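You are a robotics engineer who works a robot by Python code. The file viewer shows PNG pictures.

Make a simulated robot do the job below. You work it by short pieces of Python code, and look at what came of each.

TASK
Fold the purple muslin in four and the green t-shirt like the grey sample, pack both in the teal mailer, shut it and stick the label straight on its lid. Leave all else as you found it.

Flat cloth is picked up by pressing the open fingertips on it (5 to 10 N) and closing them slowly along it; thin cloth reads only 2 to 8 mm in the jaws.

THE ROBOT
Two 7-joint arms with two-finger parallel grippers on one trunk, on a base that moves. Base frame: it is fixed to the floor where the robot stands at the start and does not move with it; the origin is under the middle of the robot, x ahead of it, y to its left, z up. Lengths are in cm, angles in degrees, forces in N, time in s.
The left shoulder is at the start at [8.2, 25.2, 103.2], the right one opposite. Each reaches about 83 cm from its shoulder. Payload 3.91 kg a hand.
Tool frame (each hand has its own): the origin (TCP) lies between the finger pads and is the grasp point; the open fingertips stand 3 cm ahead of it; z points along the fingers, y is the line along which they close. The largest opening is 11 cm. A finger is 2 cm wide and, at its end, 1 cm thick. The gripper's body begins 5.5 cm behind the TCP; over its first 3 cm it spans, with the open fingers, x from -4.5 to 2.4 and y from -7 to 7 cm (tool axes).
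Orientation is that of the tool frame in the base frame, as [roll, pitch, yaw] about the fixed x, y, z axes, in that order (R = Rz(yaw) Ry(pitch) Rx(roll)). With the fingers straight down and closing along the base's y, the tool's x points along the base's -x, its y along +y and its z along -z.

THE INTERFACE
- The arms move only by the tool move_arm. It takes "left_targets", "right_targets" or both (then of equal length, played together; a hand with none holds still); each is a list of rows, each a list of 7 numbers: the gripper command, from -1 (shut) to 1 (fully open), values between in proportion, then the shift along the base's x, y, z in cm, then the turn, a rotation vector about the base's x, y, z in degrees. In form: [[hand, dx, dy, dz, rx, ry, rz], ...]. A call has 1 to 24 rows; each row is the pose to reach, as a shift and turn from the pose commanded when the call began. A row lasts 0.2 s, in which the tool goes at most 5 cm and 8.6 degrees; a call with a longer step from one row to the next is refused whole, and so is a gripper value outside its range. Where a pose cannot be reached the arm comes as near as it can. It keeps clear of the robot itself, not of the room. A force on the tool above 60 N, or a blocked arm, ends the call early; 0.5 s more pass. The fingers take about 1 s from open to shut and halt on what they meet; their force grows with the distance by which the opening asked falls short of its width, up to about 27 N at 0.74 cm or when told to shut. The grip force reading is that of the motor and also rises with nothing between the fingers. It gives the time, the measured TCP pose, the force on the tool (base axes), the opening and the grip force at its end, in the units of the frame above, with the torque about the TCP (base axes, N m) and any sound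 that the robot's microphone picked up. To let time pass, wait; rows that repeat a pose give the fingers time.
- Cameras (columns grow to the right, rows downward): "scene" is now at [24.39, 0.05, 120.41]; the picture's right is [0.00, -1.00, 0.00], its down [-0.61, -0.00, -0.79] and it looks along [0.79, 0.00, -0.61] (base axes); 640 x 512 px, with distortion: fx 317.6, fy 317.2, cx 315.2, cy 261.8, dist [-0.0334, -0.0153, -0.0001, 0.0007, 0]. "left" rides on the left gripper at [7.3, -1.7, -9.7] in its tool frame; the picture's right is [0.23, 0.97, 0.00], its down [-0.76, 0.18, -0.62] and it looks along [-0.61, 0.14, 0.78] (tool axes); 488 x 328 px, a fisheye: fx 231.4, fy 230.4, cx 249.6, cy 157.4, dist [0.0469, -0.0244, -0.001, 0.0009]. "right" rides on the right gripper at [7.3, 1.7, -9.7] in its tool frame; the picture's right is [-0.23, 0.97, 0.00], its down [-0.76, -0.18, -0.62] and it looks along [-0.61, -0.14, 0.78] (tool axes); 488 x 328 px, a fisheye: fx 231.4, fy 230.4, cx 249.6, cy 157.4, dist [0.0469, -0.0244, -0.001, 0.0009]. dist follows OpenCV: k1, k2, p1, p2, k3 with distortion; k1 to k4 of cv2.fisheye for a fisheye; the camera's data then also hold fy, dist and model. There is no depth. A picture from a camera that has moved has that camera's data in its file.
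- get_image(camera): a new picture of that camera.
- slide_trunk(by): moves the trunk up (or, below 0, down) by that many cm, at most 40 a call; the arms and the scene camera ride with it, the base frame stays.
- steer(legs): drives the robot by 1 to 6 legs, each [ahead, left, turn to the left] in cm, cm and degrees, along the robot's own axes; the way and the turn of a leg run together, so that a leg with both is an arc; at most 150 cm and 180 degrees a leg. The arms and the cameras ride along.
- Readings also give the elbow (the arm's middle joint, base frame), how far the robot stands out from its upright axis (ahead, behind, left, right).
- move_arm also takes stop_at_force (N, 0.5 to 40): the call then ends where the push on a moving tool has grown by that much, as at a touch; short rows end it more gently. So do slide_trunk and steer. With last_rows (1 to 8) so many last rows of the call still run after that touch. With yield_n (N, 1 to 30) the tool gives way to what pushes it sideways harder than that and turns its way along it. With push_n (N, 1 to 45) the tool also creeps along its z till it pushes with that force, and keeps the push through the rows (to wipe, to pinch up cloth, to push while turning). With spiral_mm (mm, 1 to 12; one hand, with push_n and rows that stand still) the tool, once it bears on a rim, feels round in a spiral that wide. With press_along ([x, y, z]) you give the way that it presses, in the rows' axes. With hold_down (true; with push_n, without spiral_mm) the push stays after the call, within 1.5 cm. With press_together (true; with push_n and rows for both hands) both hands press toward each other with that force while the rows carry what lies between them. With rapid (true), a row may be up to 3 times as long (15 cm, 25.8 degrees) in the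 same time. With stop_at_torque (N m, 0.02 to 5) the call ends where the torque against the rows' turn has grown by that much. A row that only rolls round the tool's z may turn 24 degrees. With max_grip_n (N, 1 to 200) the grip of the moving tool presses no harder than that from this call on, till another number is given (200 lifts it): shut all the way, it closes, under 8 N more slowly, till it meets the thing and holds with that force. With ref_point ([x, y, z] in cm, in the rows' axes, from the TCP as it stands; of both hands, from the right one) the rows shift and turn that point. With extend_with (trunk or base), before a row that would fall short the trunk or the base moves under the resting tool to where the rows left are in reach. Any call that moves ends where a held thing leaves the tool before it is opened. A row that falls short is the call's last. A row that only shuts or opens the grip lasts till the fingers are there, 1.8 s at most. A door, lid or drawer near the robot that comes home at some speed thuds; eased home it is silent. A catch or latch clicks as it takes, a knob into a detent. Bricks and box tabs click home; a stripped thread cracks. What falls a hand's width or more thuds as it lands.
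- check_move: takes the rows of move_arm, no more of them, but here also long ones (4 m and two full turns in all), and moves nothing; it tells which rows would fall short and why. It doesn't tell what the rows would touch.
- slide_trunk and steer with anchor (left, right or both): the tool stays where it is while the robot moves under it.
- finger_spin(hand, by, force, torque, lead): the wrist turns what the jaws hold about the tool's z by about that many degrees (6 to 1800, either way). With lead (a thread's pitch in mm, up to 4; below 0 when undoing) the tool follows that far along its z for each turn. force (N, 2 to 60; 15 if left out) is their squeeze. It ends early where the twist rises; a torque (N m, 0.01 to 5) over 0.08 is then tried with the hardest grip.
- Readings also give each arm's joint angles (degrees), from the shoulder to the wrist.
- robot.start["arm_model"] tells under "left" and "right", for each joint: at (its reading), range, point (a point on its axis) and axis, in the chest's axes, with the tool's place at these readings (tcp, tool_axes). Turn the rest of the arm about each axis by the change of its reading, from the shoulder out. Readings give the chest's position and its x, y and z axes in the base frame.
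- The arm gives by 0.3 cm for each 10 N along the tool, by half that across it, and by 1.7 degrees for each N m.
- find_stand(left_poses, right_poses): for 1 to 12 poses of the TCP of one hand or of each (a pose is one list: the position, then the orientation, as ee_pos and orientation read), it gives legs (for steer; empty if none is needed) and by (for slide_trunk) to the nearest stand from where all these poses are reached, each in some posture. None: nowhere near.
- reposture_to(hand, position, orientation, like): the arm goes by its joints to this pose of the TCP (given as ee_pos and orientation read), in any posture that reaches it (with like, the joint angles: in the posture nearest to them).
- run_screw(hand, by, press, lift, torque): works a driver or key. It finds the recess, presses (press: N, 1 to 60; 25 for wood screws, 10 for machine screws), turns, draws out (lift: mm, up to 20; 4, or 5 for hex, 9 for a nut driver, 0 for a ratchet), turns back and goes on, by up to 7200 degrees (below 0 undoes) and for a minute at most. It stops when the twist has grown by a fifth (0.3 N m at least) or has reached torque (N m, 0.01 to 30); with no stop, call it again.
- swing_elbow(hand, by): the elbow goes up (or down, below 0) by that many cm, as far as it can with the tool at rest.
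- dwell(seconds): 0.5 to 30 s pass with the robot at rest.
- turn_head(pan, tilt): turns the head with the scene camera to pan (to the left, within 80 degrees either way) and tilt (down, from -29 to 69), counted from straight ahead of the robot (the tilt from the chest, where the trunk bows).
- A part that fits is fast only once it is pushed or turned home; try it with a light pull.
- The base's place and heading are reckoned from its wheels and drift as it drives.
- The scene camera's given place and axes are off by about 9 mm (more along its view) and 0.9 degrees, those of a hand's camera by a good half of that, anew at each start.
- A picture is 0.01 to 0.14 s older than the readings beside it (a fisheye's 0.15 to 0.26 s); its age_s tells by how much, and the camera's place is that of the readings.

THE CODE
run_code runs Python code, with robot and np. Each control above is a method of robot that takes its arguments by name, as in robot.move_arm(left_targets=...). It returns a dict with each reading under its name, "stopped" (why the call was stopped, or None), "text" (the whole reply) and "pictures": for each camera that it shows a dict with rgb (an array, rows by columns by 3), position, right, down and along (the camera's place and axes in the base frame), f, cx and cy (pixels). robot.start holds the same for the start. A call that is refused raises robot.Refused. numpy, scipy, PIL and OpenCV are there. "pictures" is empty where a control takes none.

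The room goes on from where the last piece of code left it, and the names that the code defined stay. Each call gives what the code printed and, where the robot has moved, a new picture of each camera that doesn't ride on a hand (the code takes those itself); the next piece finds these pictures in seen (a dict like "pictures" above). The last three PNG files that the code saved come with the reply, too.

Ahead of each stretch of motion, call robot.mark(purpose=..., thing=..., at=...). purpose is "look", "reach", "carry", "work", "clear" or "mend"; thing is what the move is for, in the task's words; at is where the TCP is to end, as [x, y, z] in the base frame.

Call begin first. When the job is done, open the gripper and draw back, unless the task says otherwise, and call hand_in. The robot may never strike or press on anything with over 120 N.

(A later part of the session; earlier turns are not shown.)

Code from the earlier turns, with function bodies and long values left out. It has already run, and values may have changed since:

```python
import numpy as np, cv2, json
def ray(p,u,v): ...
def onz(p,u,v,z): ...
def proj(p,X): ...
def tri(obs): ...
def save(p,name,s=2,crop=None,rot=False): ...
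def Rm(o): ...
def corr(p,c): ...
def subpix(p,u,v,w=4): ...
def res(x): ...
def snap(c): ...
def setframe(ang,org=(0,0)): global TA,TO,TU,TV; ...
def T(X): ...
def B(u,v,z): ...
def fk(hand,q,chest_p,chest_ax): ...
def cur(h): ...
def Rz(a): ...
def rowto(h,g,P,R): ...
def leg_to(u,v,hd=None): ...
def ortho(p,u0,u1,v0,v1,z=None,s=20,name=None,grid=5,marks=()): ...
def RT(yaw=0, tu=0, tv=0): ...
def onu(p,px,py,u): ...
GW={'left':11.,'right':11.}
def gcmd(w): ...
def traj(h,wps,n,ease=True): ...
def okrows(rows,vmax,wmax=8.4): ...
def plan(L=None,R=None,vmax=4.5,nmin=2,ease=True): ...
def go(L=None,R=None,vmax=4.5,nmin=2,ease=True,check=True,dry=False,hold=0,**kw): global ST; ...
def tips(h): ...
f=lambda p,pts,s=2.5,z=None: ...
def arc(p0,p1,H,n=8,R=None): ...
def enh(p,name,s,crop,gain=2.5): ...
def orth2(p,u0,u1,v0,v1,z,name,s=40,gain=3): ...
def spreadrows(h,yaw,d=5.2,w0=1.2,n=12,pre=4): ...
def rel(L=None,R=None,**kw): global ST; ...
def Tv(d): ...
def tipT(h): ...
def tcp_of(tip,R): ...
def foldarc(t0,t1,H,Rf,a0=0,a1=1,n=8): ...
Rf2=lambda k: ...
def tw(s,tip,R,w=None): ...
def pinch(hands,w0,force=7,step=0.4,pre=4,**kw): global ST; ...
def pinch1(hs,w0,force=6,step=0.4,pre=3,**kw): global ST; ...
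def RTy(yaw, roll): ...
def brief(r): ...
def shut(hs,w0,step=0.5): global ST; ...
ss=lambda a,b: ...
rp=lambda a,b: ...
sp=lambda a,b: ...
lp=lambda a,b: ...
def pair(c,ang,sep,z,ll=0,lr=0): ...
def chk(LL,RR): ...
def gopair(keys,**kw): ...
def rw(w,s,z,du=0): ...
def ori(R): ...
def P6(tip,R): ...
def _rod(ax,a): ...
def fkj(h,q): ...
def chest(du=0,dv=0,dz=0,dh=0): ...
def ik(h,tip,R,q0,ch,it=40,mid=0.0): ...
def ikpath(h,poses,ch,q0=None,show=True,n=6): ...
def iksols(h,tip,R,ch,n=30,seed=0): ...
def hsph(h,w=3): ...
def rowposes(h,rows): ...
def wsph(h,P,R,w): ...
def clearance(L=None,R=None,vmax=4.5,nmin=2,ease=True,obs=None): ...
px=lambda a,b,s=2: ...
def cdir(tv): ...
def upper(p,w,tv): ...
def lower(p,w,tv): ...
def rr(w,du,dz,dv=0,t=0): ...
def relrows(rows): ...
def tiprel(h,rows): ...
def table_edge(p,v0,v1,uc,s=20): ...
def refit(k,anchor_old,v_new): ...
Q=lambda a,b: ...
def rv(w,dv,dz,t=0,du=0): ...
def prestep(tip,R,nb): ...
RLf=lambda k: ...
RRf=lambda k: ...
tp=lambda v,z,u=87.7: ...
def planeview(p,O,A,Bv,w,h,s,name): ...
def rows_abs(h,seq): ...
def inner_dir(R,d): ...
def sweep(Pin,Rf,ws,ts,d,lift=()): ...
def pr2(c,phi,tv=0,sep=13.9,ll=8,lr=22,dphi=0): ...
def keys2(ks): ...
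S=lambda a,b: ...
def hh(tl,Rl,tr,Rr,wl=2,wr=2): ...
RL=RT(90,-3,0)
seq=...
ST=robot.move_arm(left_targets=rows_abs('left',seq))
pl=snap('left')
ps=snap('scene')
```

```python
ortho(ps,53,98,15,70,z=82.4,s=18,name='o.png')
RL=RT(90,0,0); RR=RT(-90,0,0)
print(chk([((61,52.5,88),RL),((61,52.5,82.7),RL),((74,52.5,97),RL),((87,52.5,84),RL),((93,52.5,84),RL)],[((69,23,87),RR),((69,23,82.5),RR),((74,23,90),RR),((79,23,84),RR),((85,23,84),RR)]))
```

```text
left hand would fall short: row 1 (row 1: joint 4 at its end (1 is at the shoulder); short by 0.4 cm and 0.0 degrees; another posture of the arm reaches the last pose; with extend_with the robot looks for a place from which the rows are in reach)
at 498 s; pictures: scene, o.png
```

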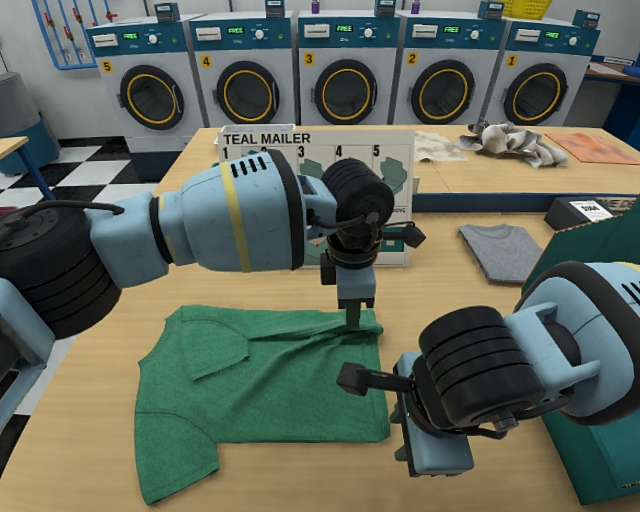

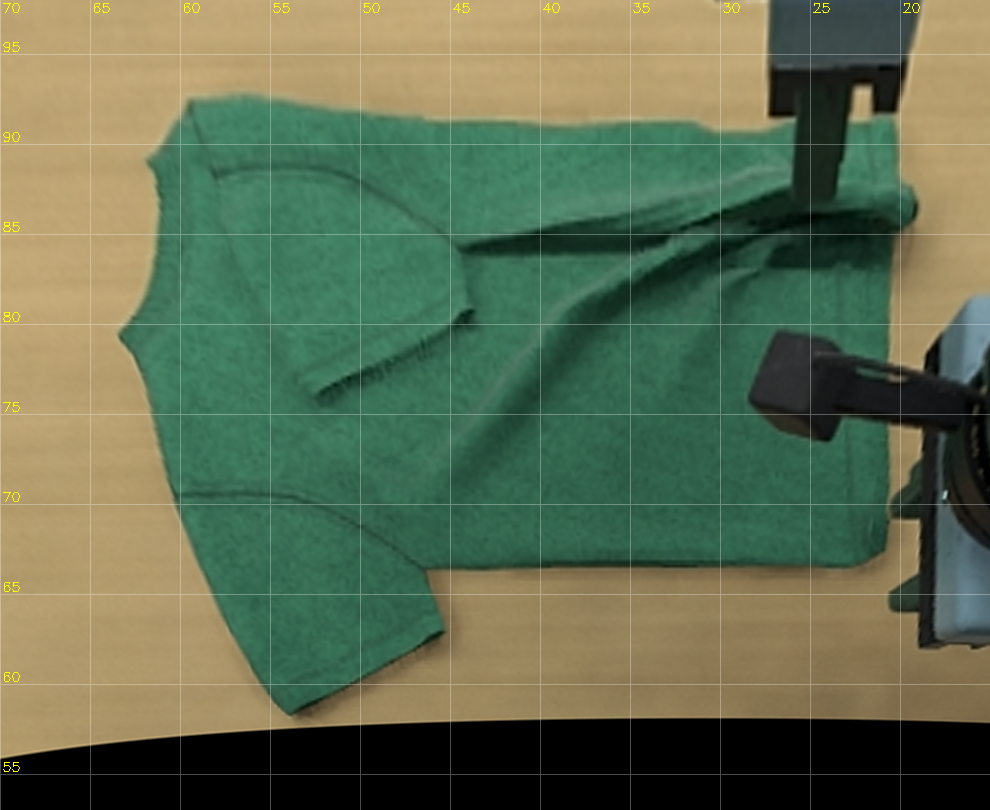

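```python
L=[tw(0.5,(70,42,92),RT(90,0,-2)),tw(1,(61.3,52.9,86.3),RT(90,0,-2),3.3)]
R=[tw(1,(69.1,22.9,86.0),RT(-90,0,0),3.3)]
clearance(L,R)
robot.mark(purpose='reach',thing='green t-shirt',at=list(map(float,B(61.3,52.9,85.7))))
go(L,R)
pl=snap('left'); pr=snap('right')
orth2(pl,54,72,43,63,82.4,'o2.png',s=36,gain=1.5); orth2(pr,62,80,16,34,82.4,'o.png',s=36,gain=1.5)
```

```text
n 12 hand-hand [ 6.  4.  3.  3.  4.  3.  4.  6.  8.  9. 10. 11.] {}
rows 12
l tip [61.21 52.95 86.29] ori [177.9, 0.0, -72.3] F [ 0.16  0.16 -0.2 ] M [-0.01  0.03  0.  ] w 3.26 gf 0.1 q7 -3.7 elb [ 57.  83. 112.]
r tip [69.12 22.95 86.01] ori [179.8, -0.2, 107.8] F [-0.6  -0.54  0.1 ] M [ 0.07 -0.08  0.02] w 3.26 gf 0.0 q7 1.4 elb [ 67.  -8. 112.]
t 500.6 base [30.65 31.73] 18.0 stopped None []
at 501 s; pictures: scene, o2.png, o.png
```

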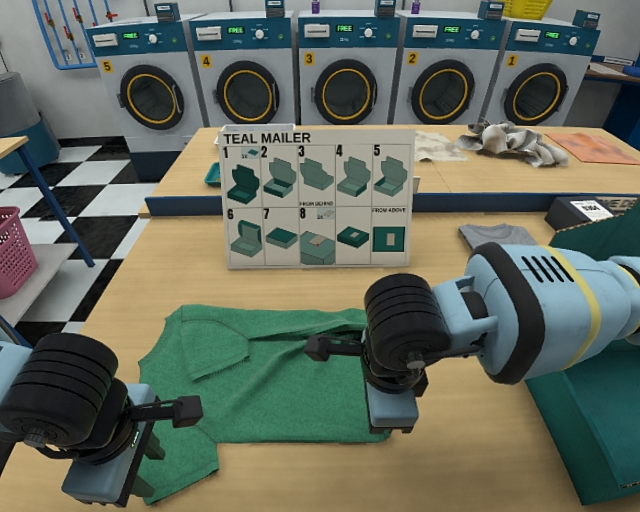

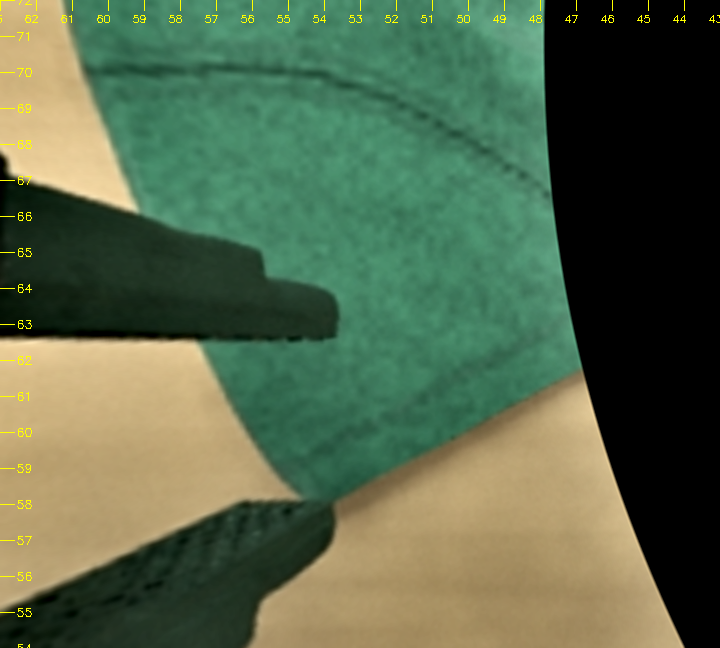

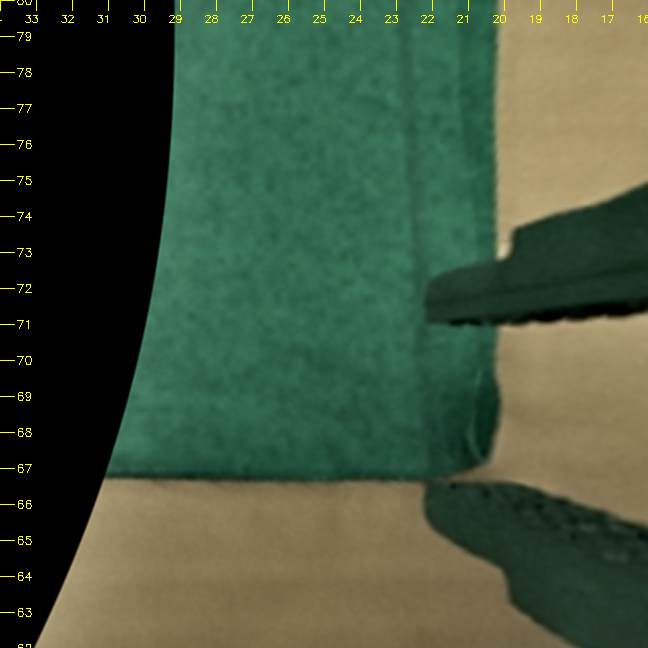

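```python
go([tw(1,(60.9,53.4,82.75),RT(90,0,0),3.3)],[tw(1,(69.2,22.6,82.5),RT(-90,0,0),3.3)],vmax=1.6)
pinch(['left','right'],3.3,force=7)
pl=snap('left'); pr=snap('right'); save(pl,'l.png',2); save(pr,'r.png',2)
```

```text
rows 4
l tip [60.94 53.32 82.72] ori [179.9, 0.1, -72.2] F [ 0.   0.  -0.1] M [0.   0.01 0.  ] w 3.26 gf 0.0 q7 -2.7 elb [ 57.  83. 110.]
r tip [69.21 22.57 82.52] ori [-179.7, 0.3, 107.8] F [-0.66 -0.1   0.3 ] M [ 0.01 -0.09  0.02] w 3.26 gf 0.1 q7 0.3 elb [ 66.  -8. 110.]
t 502.0 base [30.65 31.73] 18.0 stopped None []
l tip [60.96 53.32 82.42] ori [180.0, 0.0, -72.0] F [0.4  0.92 7.8 ] M [ 0.02 -0.03  0.  ] w 0.3 gf 7.3 q7 -2.9 elb [ 57.  83. 110.]
r tip [69.2  22.62 82.16] ori [180.0, 0.4, 108.1] F [-0.78 -0.8   7.2 ] M [-0.04 -0.11  0.03] w 0.41 gf 27.3 q7 0.1 elb [ 67.  -7. 110.]
t 509.7 base [30.65 31.73] 18.0 stopped None []
at 510 s; pictures: scene, l.png, r.png
```

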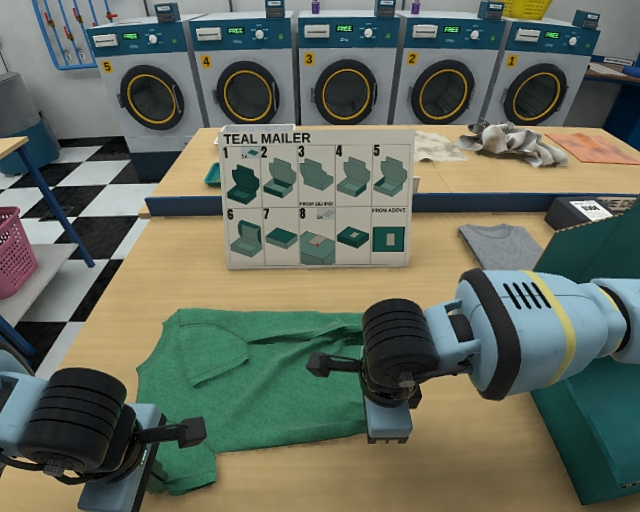

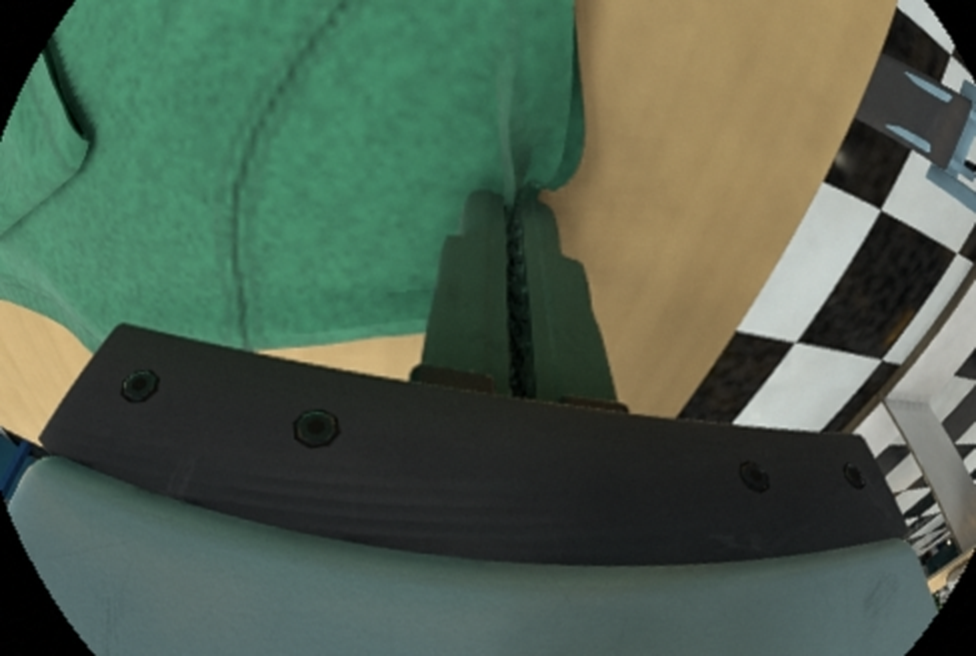

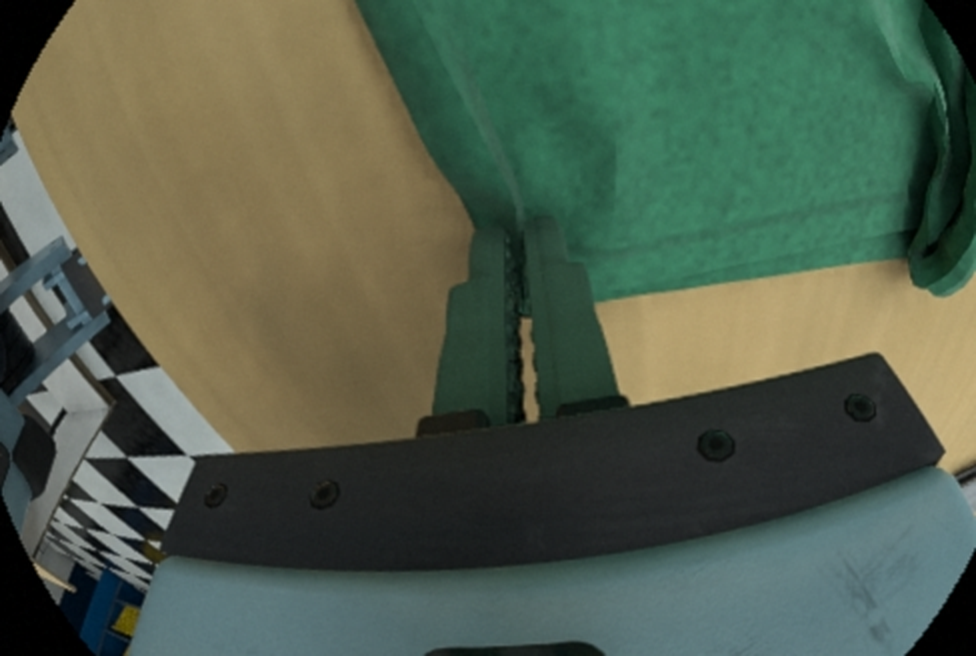

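```python
ps=snap('scene'); ortho(ps,53,98,15,70,z=82.4,s=18,name='o.png')
uf=73.9
tL0=np.array([60.9,53.3,82.8]); tR0=np.array([69.2,22.6,82.6])
tL1=np.array([2*uf-60.9,53.0,84.2]); tR1=np.array([2*uf-69.2,22.6,83.9])
fL=lambda k:RT(90,0,-2*np.sin(np.pi*min(k*2,1))); fR=lambda k:RT(-90,0,0)
L=foldarc(tL0,tL1,10.5,fL,0,0.5,6); R=foldarc(tR0,tR1,4.0,fR,0,0.5,6)
go(L,R,dry=True)
```

```text
CHECK n= 7 every row is in reach
at 510 s; pictures: scene, o.png
```

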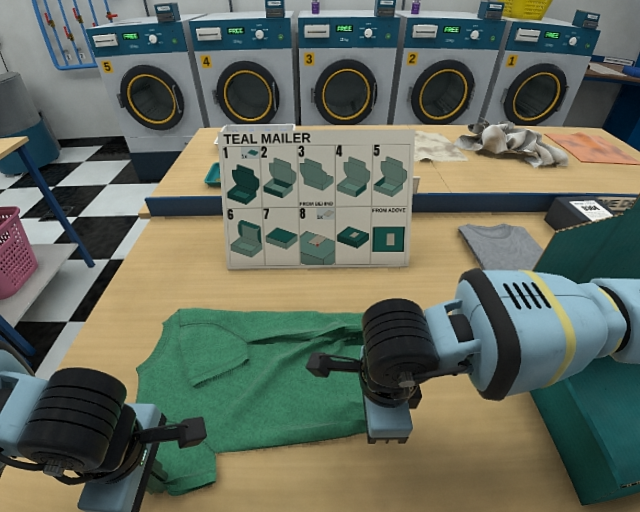

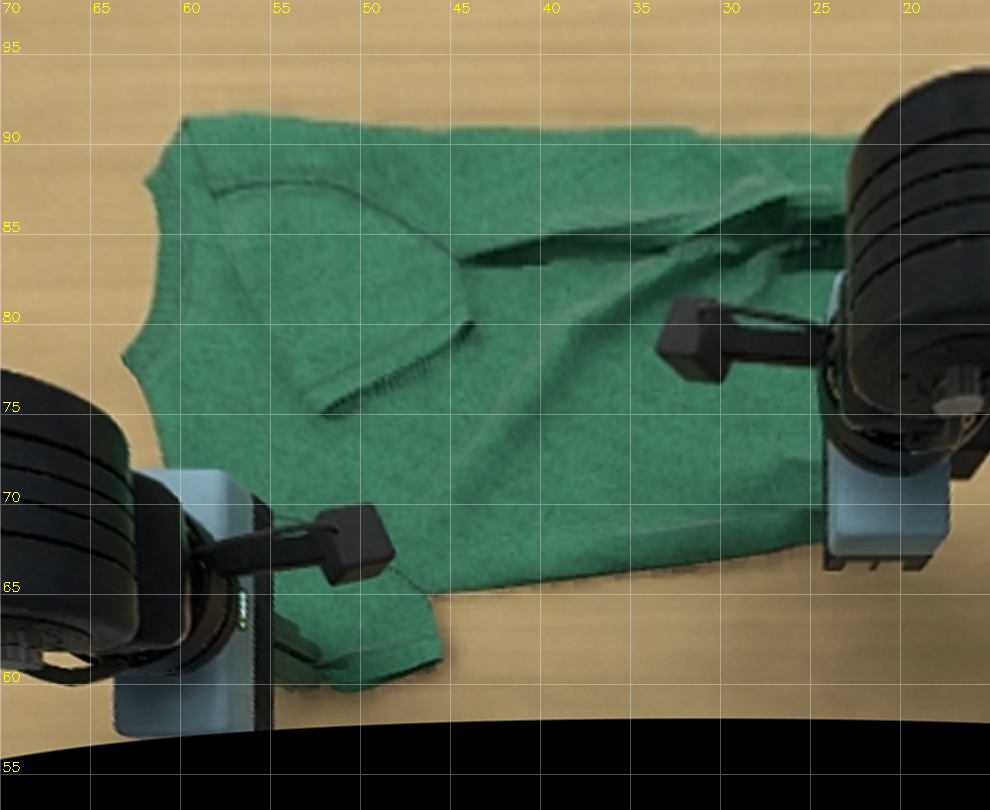

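```python
tL1=np.array([2*73.9-60.9,52.8,84.3]); tR1=np.array([2*73.1-69.2,22.6,83.8])
L=foldarc(tL0,tL1,10.5,fL,0,0.55,6); R=foldarc(tR0,tR1,3.3,fR,0,0.55,6)
robot.mark(purpose='work',thing='green t-shirt',at=list(map(float,B(*tL1)+[0,0,3])))
go(L,R,vmax=2.6)
pl=snap('left'); pr=snap('right'); save(pl,'l.png',2); save(pr,'r.png',2)
```

```text
rows 13
l tip [75.94 53.03 93.82] ori [-180.0, -0.3, -72.1] F [-0.16  0.16 -0.2 ] M [-0.02 -0.    0.  ] w 0.26 gf 6.6 q7 -23.4 elb [ 61.  80. 116.]
r tip [73.68 22.53 86.34] ori [180.0, -0.1, 107.6] F [-0.91 -0.55  0.1 ] M [ 0.09 -0.14  0.02] w 0.41 gf 27.0 q7 -6.9 elb [ 67.  -7. 112.]
t 512.9 base [30.65 31.73] 18.0 stopped None []
at 513 s; pictures: scene, l.png, r.png
```

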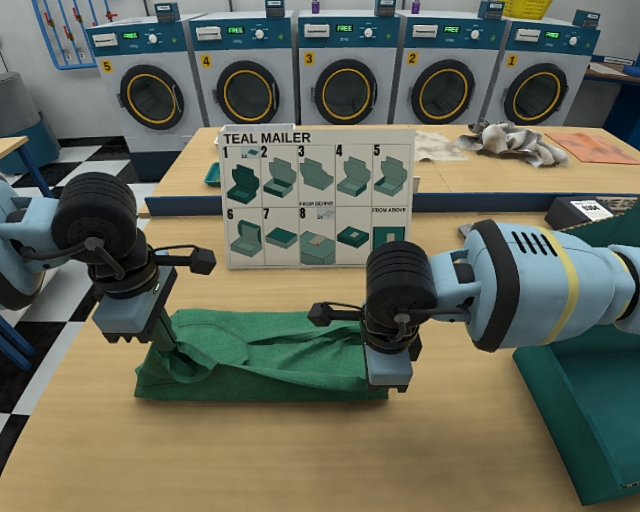

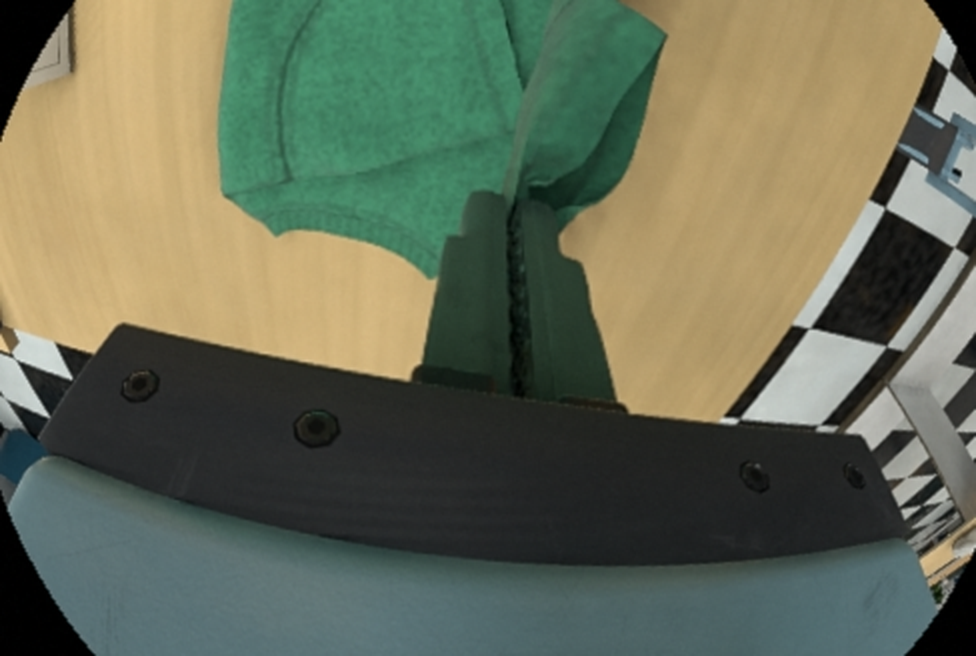

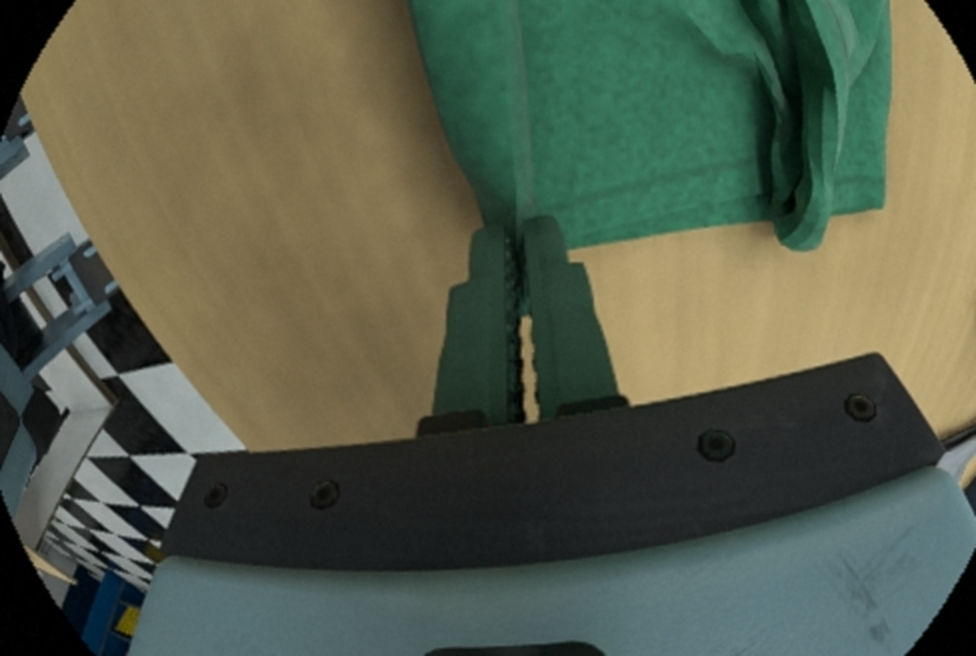

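```python
L=foldarc(tL0,tL1,10.5,fL,0.55,1,6); R=foldarc(tR0,tR1,3.3,fR,0.55,1,6)
go(L,R,vmax=2.4)
ps=snap('scene'); ortho(ps,63,98,15,70,z=82.6,s=18,name='o.png')
pl=snap('left'); pr=snap('right'); save(pl,'l.png',2); save(pr,'r.png',2)
```

```text
rows 10
l tip [86.87 52.81 84.24] ori [-180.0, 0.2, -72.0] F [ 0.06 -0.13  0.  ] M [-0.01  0.01 -0.01] w 0.26 gf 6.8 q7 -39.6 elb [ 65.  74. 111.]
r tip [76.98 22.62 83.75] ori [-179.9, -0.1, 107.6] F [-0.44 -0.07 -0.2 ] M [ 0.03 -0.09  0.02] w 0.41 gf 26.8 q7 -12.9 elb [ 67.  -6. 110.]
t 515.9 base [30.65 31.73] 18.0 stopped None []
at 516 s; pictures: scene, o.png, l.png, r.png
```

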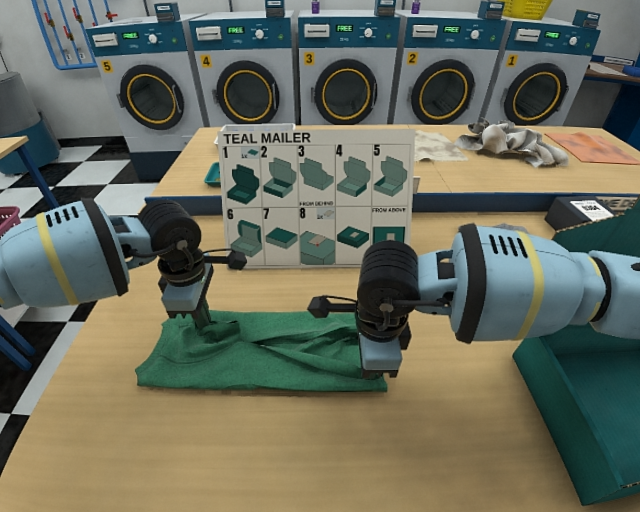

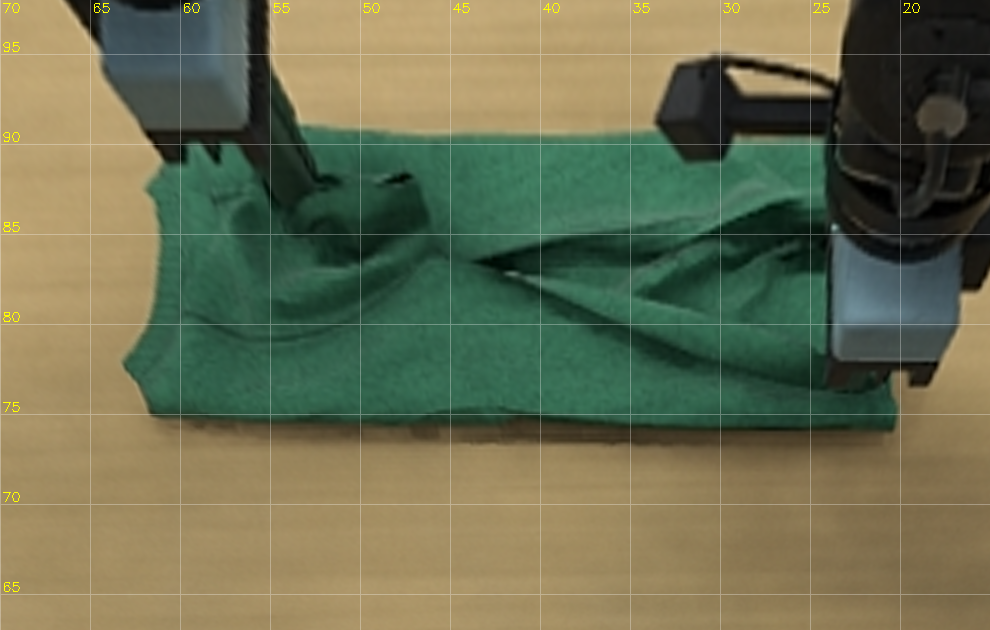

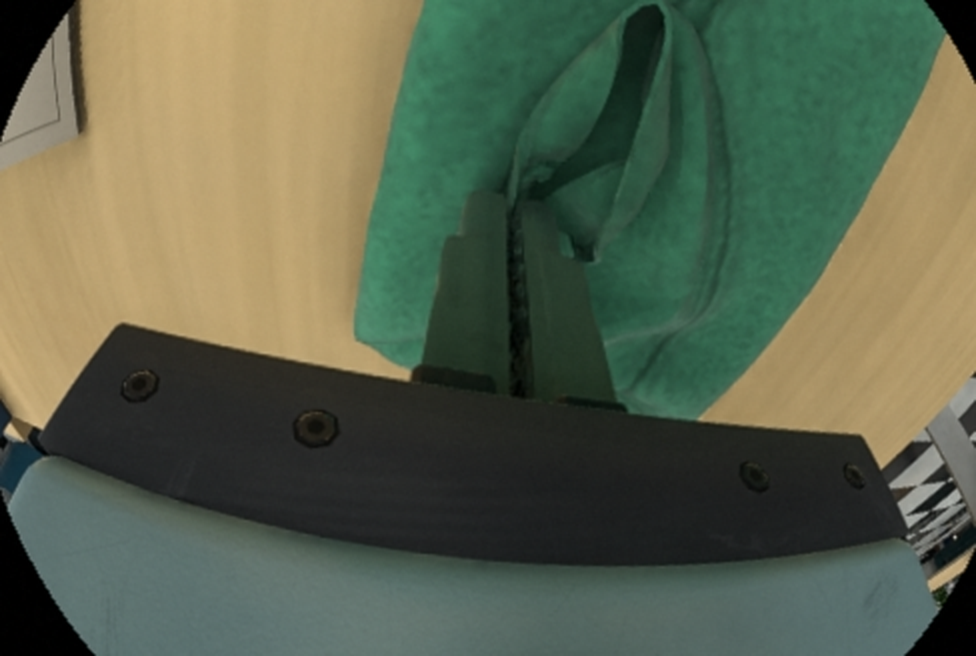

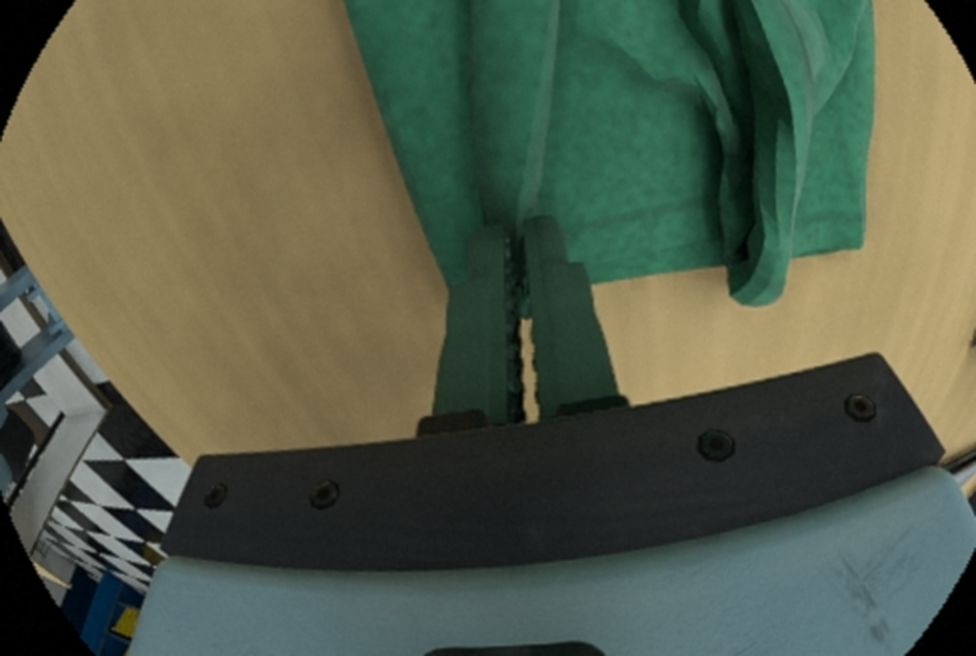

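```python
go([tw(0.45,(83.5,52.8,87.6),RT(90,0,0)),tw(1,(85.0,52.8,84.0),RT(90,0,0))],[tw(0.45,(75.2,22.6,85.0),RT(-90,0,0)),tw(1,(75.6,22.6,83.6),RT(-90,0,0))],vmax=1.8)
ps=snap('scene'); ortho(ps,63,98,15,70,z=82.6,s=18,name='o.png')
pl=snap('left'); pr=snap('right'); save(pl,'l.png',2); save(pr,'r.png',2)
```

```text
rows 8
l tip [85.   52.83 84.02] ori [179.8, 0.2, -72.4] F [ 0.32 -0.31  0.6 ] M [0.   0.04 0.  ] w 0.26 gf 7.0 q7 -37.1 elb [ 65.  75. 111.]
r tip [75.68 22.58 83.61] ori [-179.9, -0.1, 108.1] F [-0.57 -0.13 -0.1 ] M [ 0.05 -0.11  0.01] w 0.41 gf 26.8 q7 -11.0 elb [ 67.  -7. 111.]
t 517.9 base [30.65 31.73] 18.0 stopped None []
at 518 s; pictures: scene, o.png, l.png, r.png
```

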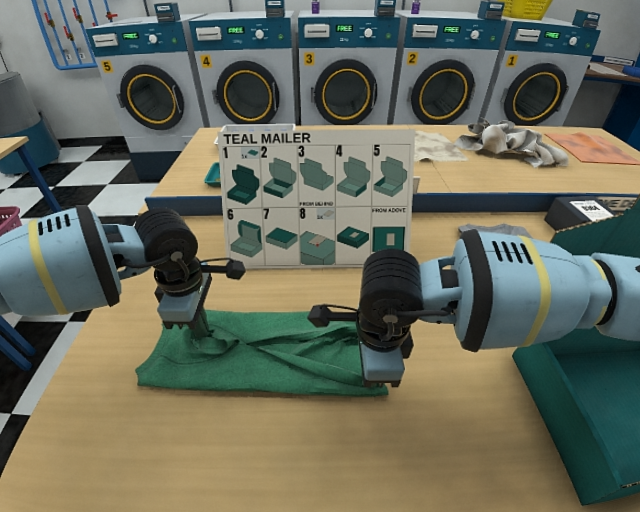

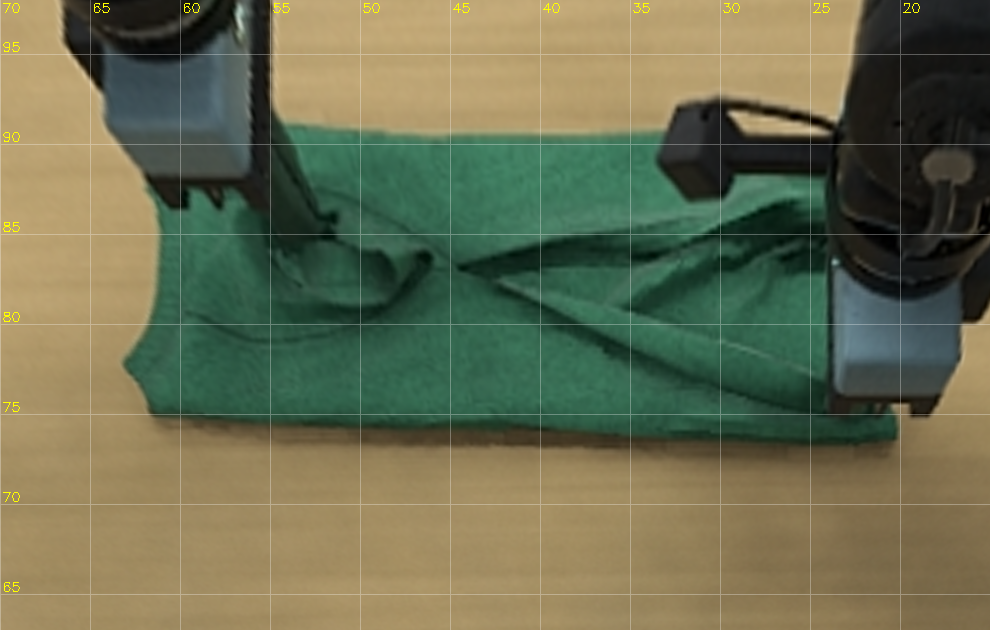

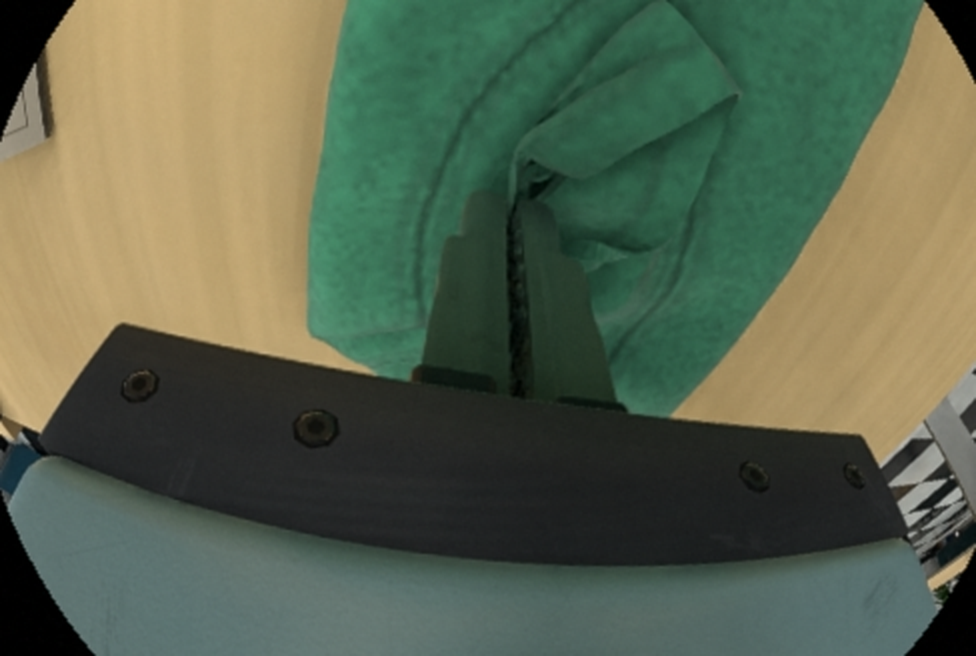

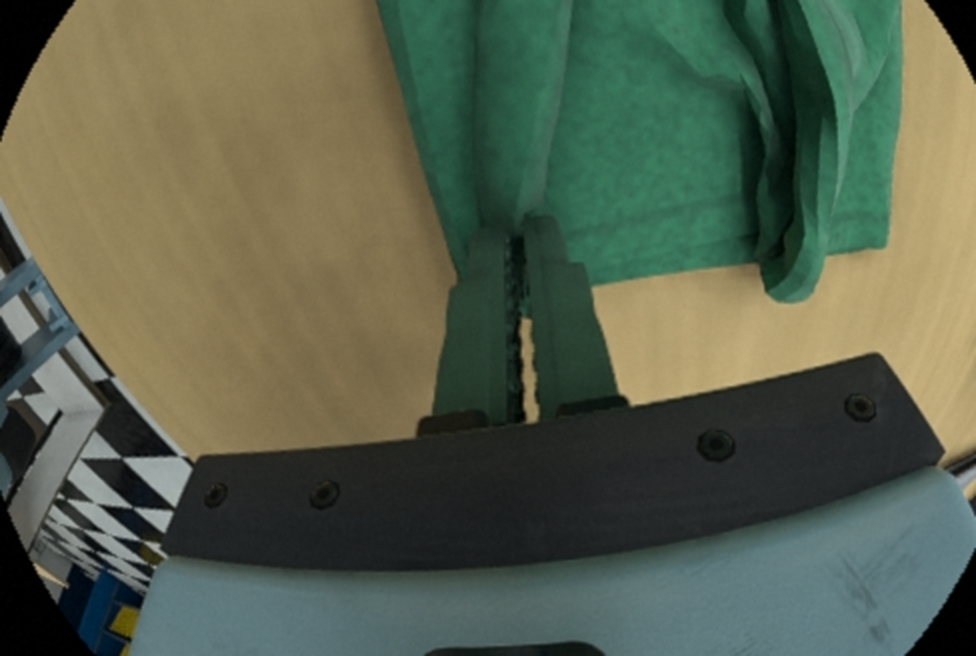

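```python
Lr=[(1.6,0,0,0.1),(1.6,1.3,-0.3,0.1),(1.6,2.8,-0.7,0.0),(1.6,4.3,-1.0,-0.1),(1.6,5.8,-1.2,0.0),(1.6,6.8,-1.2,1.2),(1.6,6.8,-1.5,4.0),(1.6,6.0,-2.5,7.5)]
Rr=[(1.6,0,0,-0.2),(1.6,1.3,0,-0.25),(1.6,2.6,0,-0.3),(1.6,3.9,0,-0.3),(1.6,5.2,0,-0.2),(1.6,5.9,0,1.2),(1.6,5.5,-0.3,4.0),(1.6,4.0,-1,7.0)]
print(robot.check_move(left_targets=relrows(Lr),right_targets=relrows(Rr))['text'])
robot.mark(purpose='clear',thing='green t-shirt',at=list(map(float,B(91,50.3,94.5))))
rel(L=Lr,R=Rr)
ps=snap('scene'); ortho(ps,63,98,15,70,z=82.6,s=18,name='o.png')
pl=snap('left'); pr=snap('right'); orth2(pl,70,96,40,66,83.3,'l.png',s=30,gain=2); orth2(pr,70,96,16,42,83.0,'r.png',s=30,gain=2)
```

```text
every row is in reach
l tip [91.06 50.32 91.53] ori [179.9, 0.2, -72.5] F [ 0.03  0.1  -0.1 ] M [-0.01  0.    0.  ] w 1.55 gf 0.0 q7 -44.6 elb [ 67.  70. 114.]
r tip [79.64 21.67 90.63] ori [-179.9, -0.2, 108.1] F [-0.28 -0.22 -0.2 ] M [ 0.05 -0.04  0.01] w 1.63 gf 0.1 q7 -18.1 elb [ 67.  -7. 114.]
t 520.6 base [30.65 31.73] 18.0 stopped None []
at 521 s; pictures: scene, o.png, l.png, r.png
```

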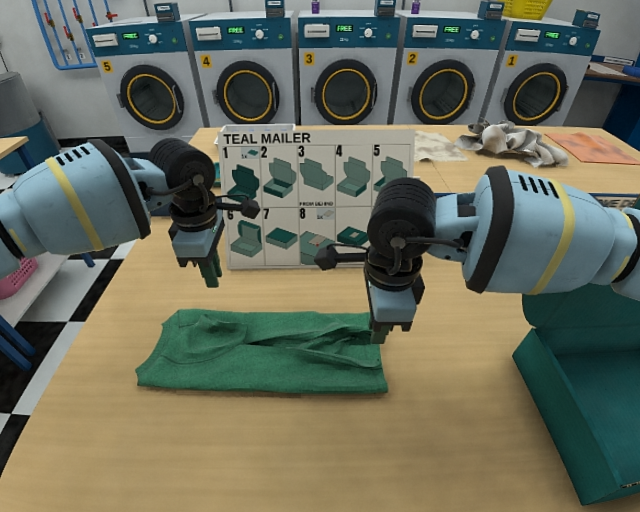

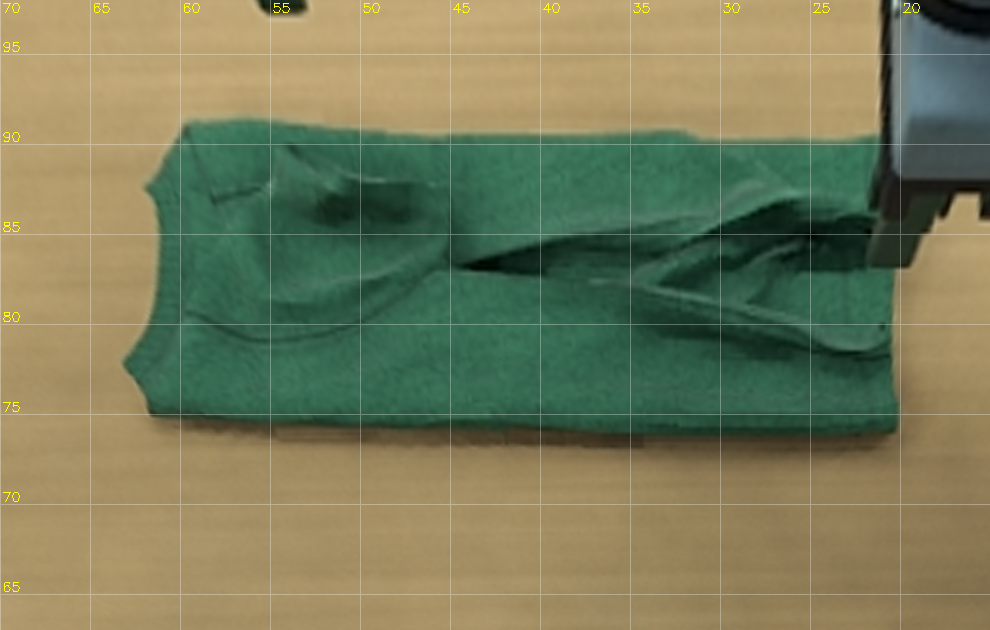

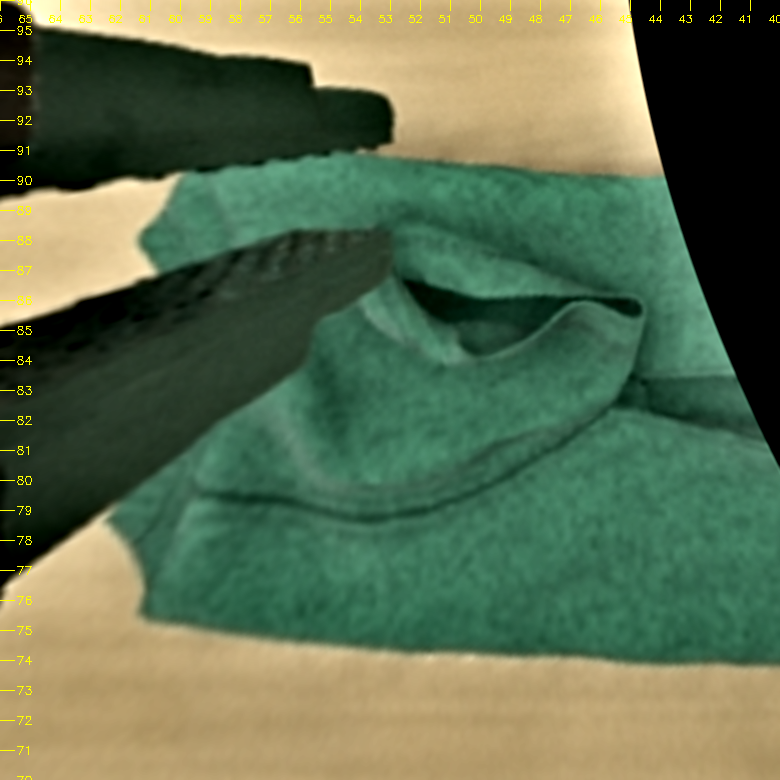

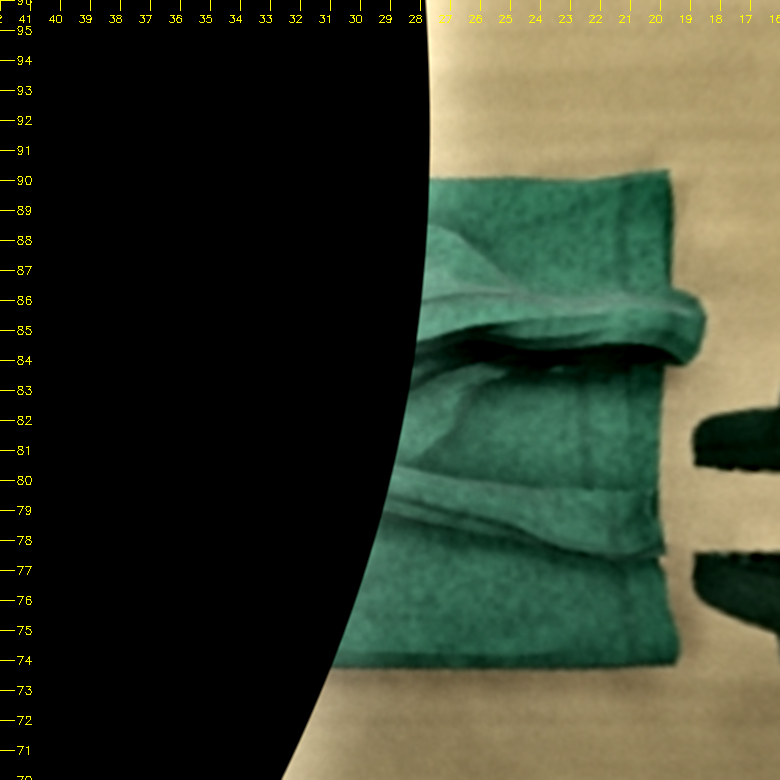

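```python
for tl,tr in[(0,15),(4,19),(8,23),(12,27),(14,29)]:
    RL=RT(0,3,tl); RR=RT(0,3,tr)
    a=(88.5,21.0,82.6); b=(75.6,21.0,82.6)
    print(tl,tr,hh(a,RL,b,RR,3.8,3.8),chk([((88.5,21,88),RL),(a,RL),((88.5,26,95),RL),((88.5,38,102),RL)],[((75.6,21,88),RR),(b,RR),((75.6,26,95),RR),((75.6,38,102),RR)])[:150])
ikpath('right',[((75.6,21,88),RT(0,3,23)),((75.6,21,82.6),RT(0,3,23)),((75.6,38,102),RT(0,3,23))],chest())
ikpath('left',[((88.5,21,88),RT(0,3,8)),((88.5,21,82.6),RT(0,3,8)),((88.5,38,102),RT(0,3,8))],chest())
```

```text
0 15 1.4 left hand would fall short: row 1, 2, 3 (row 1: the arm would meet the robot's body; short by 2.7 cm and 8.0 degrees; another posture of the arm reach
4 19 1.2 left hand would fall short: row 1, 2 (row 1: the arm would meet the robot's body; short by 1.4 cm and 4.0 degrees; another posture of the arm reaches 
8 23 0.8 left hand would fall short: row 2 (row 2: the arm would meet the robot's body; short by 2.7 cm and 0.0 degrees; another posture of the arm reaches the
12 27 0.5 every row is in reach
14 29 0.4 every row is in reach
  r [76. 21. 88.] [ 118.   35. -106.  128. -122.   76.  -82.] err 0.0 elb [ 66. -10. 115.]
  r [76. 21. 83.] [ 112.   34. -110.  125. -130.   73.  -80.] err 0.0 elb [ 66. -10. 112.]
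  r [ 76.  38. 102.] [ 128.    6.  -90.  106. -100.   89.  -80.] err 0.0 elb [ 69.   6. 123.]
  l [88. 21. 88.] [ 112.  -16.  -96.   44.  -98.   83. -118.] err 0.0 elb [ 68.  45. 113.]
  l [88. 21. 83.] [ 106.  -18.  -98.   40. -100.   78. -120.] err 0.0 elb [ 67.  44. 110.]
  l [ 88.  38. 102.] [ 125.   15.  -89.   78.  -90.   94. -117.] err 0.0 elb [ 69.  63. 121.]
at 521 s; pictures: scene
```

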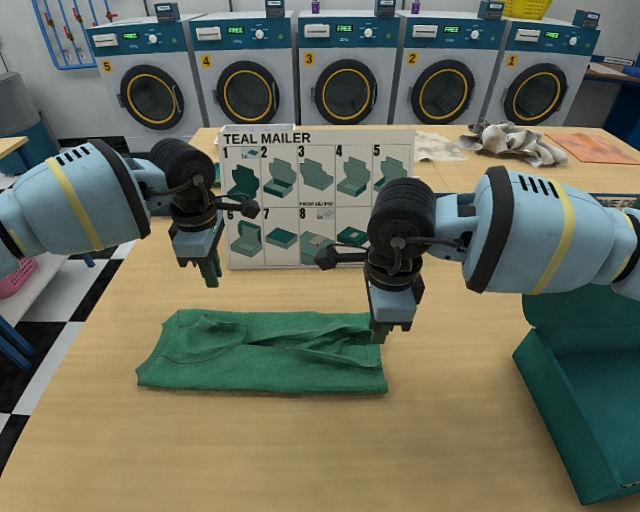

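```python
for tf,tn in[(-4,13),(0,17),(4,21)]:
    RR=RT(0,3,tf); RL=RT(0,3,tn)
    a=(88.5,21.0,82.6); b=(75.6,21.0,82.6)
    print(tf,tn,hh(b,RL,a,RR,3.8,3.8),chk([((75.6,30,92),RL),((75.6,21,88),RL),(b,RL),((75.6,26,95),RL),((75.6,38,102),RL)],[((88.5,21,92),RR),((88.5,21,88),RR),(a,RR),((88.5,26,95),RR),((88.5,38,102),RR)])[:250])
ikpath('right',[((88.5,21,88),RT(0,3,0)),((88.5,21,82.6),RT(0,3,0)),((88.5,38,102),RT(0,3,0))],chest())
ikpath('left',[((75.6,21,88),RT(0,3,17)),((75.6,21,82.6),RT(0,3,17)),((75.6,38,102),RT(0,3,17))],chest())
# left far, base 5 to the right
ikpath('left',[((88.5,21,88),RT(0,3,3)),((88.5,21,82.6),RT(0,3,3))],chest(dv=-5))
ikpath('right',[((75.6,21,88),RT(0,3,19)),((75.6,21,82.6),RT(0,3,19))],chest(dv=-5))
```

```text
-4 13 2.1 every row is in reach
0 17 1.9 every row is in reach
4 21 1.6 every row is in reach
  r [88. 21. 88.] [ 111.   23.  -92.   78.  -91.   83. -125.] err 0.0 elb [ 69.  -4. 113.]
  r [88. 21. 83.] [ 106.   22.  -94.   75.  -94.   78. -126.] err 0.0 elb [ 68.  -3. 110.]
  r [ 88.  38. 102.] [ 123.   -6.  -86.   50.  -84.   95. -123.] err 0.0 elb [ 69.  13. 120.]
  l [76. 21. 88.] [ 115.   -7. -100.   89. -107.   85.  -81.] err 0.0 elb [ 69.  50. 114.]
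  l [76. 21. 83.] [ 110.   -8. -105.   87. -111.   81.  -80.] err 0.0 elb [ 69.  50. 111.]
  l [ 76.  38. 102.] [129.  24. -90. 116. -93.  93. -87.] err 0.0 elb [ 68.  68. 123.]
  l [88. 21. 88.] [ 112.   -8.  -94.   52.  -95.   86. -120.] err 0.0 elb [ 69.  45. 113.]
  l [88. 21. 83.] [ 107.   -9.  -97.   48.  -97.   81. -121.] err 0.0 elb [ 69.  44. 110.]
  r [76. 21. 88.] [ 117.   26. -103.  121. -115.   78.  -82.] err 0.0 elb [ 68. -10. 115.]
  r [76. 21. 83.] [ 111.   25. -108.  118. -122.   74.  -80.] err 0.0 elb [ 68. -10. 112.]
at 521 s; pictures: scene
```

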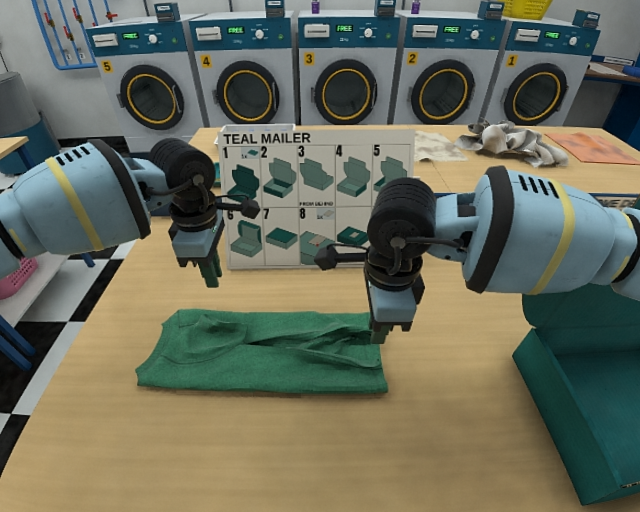

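```python
RRf=RT(0,3,-4); RLn=RT(0,3,14)
L=[tw(0.45,(79,42,92),RT(45,0,6)),tw(0.8,(75.3,27,89),RT(8,2,13)),tw(1,(75.7,21.1,85.8),RLn,3.8)]
R=[tw(0.5,(87.5,20.5,89.5),RT(-35,2,-3)),tw(0.8,(88.4,21,87),RRf),tw(1,(88.4,21.0,85.5),RRf,3.8)]
clearance(L,R); go(L,R,dry=True)
for q in [(88,265),(55,215),(30,140)]: print(T(onz(ps,*q,0)))
```

```text
n 21 hand-hand [11. 10.  9.  8.  7.  6.  6.  7.  7.  7.  5.  3.  1.  1.  1.  2.  2.  2.  2.  2.  2.] {}
CHECK n= 21 every row is in reach
[193.18 175.94   0.  ]
[250.33 234.85   0.  ]
[412.86 373.98   0.  ]
at 521 s; pictures: scene
```

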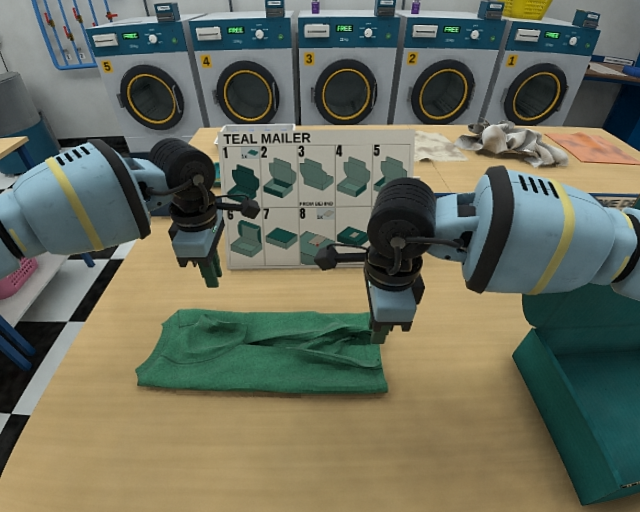

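```python
L=[tw(0.45,(78,42,92),RT(45,0,7)),tw(0.8,(74.8,27,89),RT(8,2,14)),tw(1,(75.7,21.1,85.8),RLn,3.8)]
robot.mark(purpose='reach',thing='green t-shirt',at=list(map(float,B(88.4,21,85.3))))
go(L,R)
pl=snap('left'); pr=snap('right'); orth2(pl,70,86,14,30,82.7,'l.png',s=40,gain=1.6); orth2(pr,80,96,14,30,82.6,'r.png',s=40,gain=1.6)
```

```text
rows 21
l tip [75.6  21.05 85.83] ori [176.9, 13.9, -161.8] F [ 0.03 -0.22 -0.5 ] M [ 0.04 -0.    0.01] w 3.66 gf 0.0 q7 -83.5 elb [ 69.  50. 113.]
r tip [88.43 20.93 85.44] ori [177.1, -3.7, -162.0] F [-0.66 -0.1   0.  ] M [ 0.02 -0.1   0.01] w 3.7 gf 0.1 q7 -128.6 elb [ 69.  -2. 111.]
t 525.2 base [30.65 31.73] 18.0 stopped None []
at 525 s; pictures: scene, l.png, r.png
```

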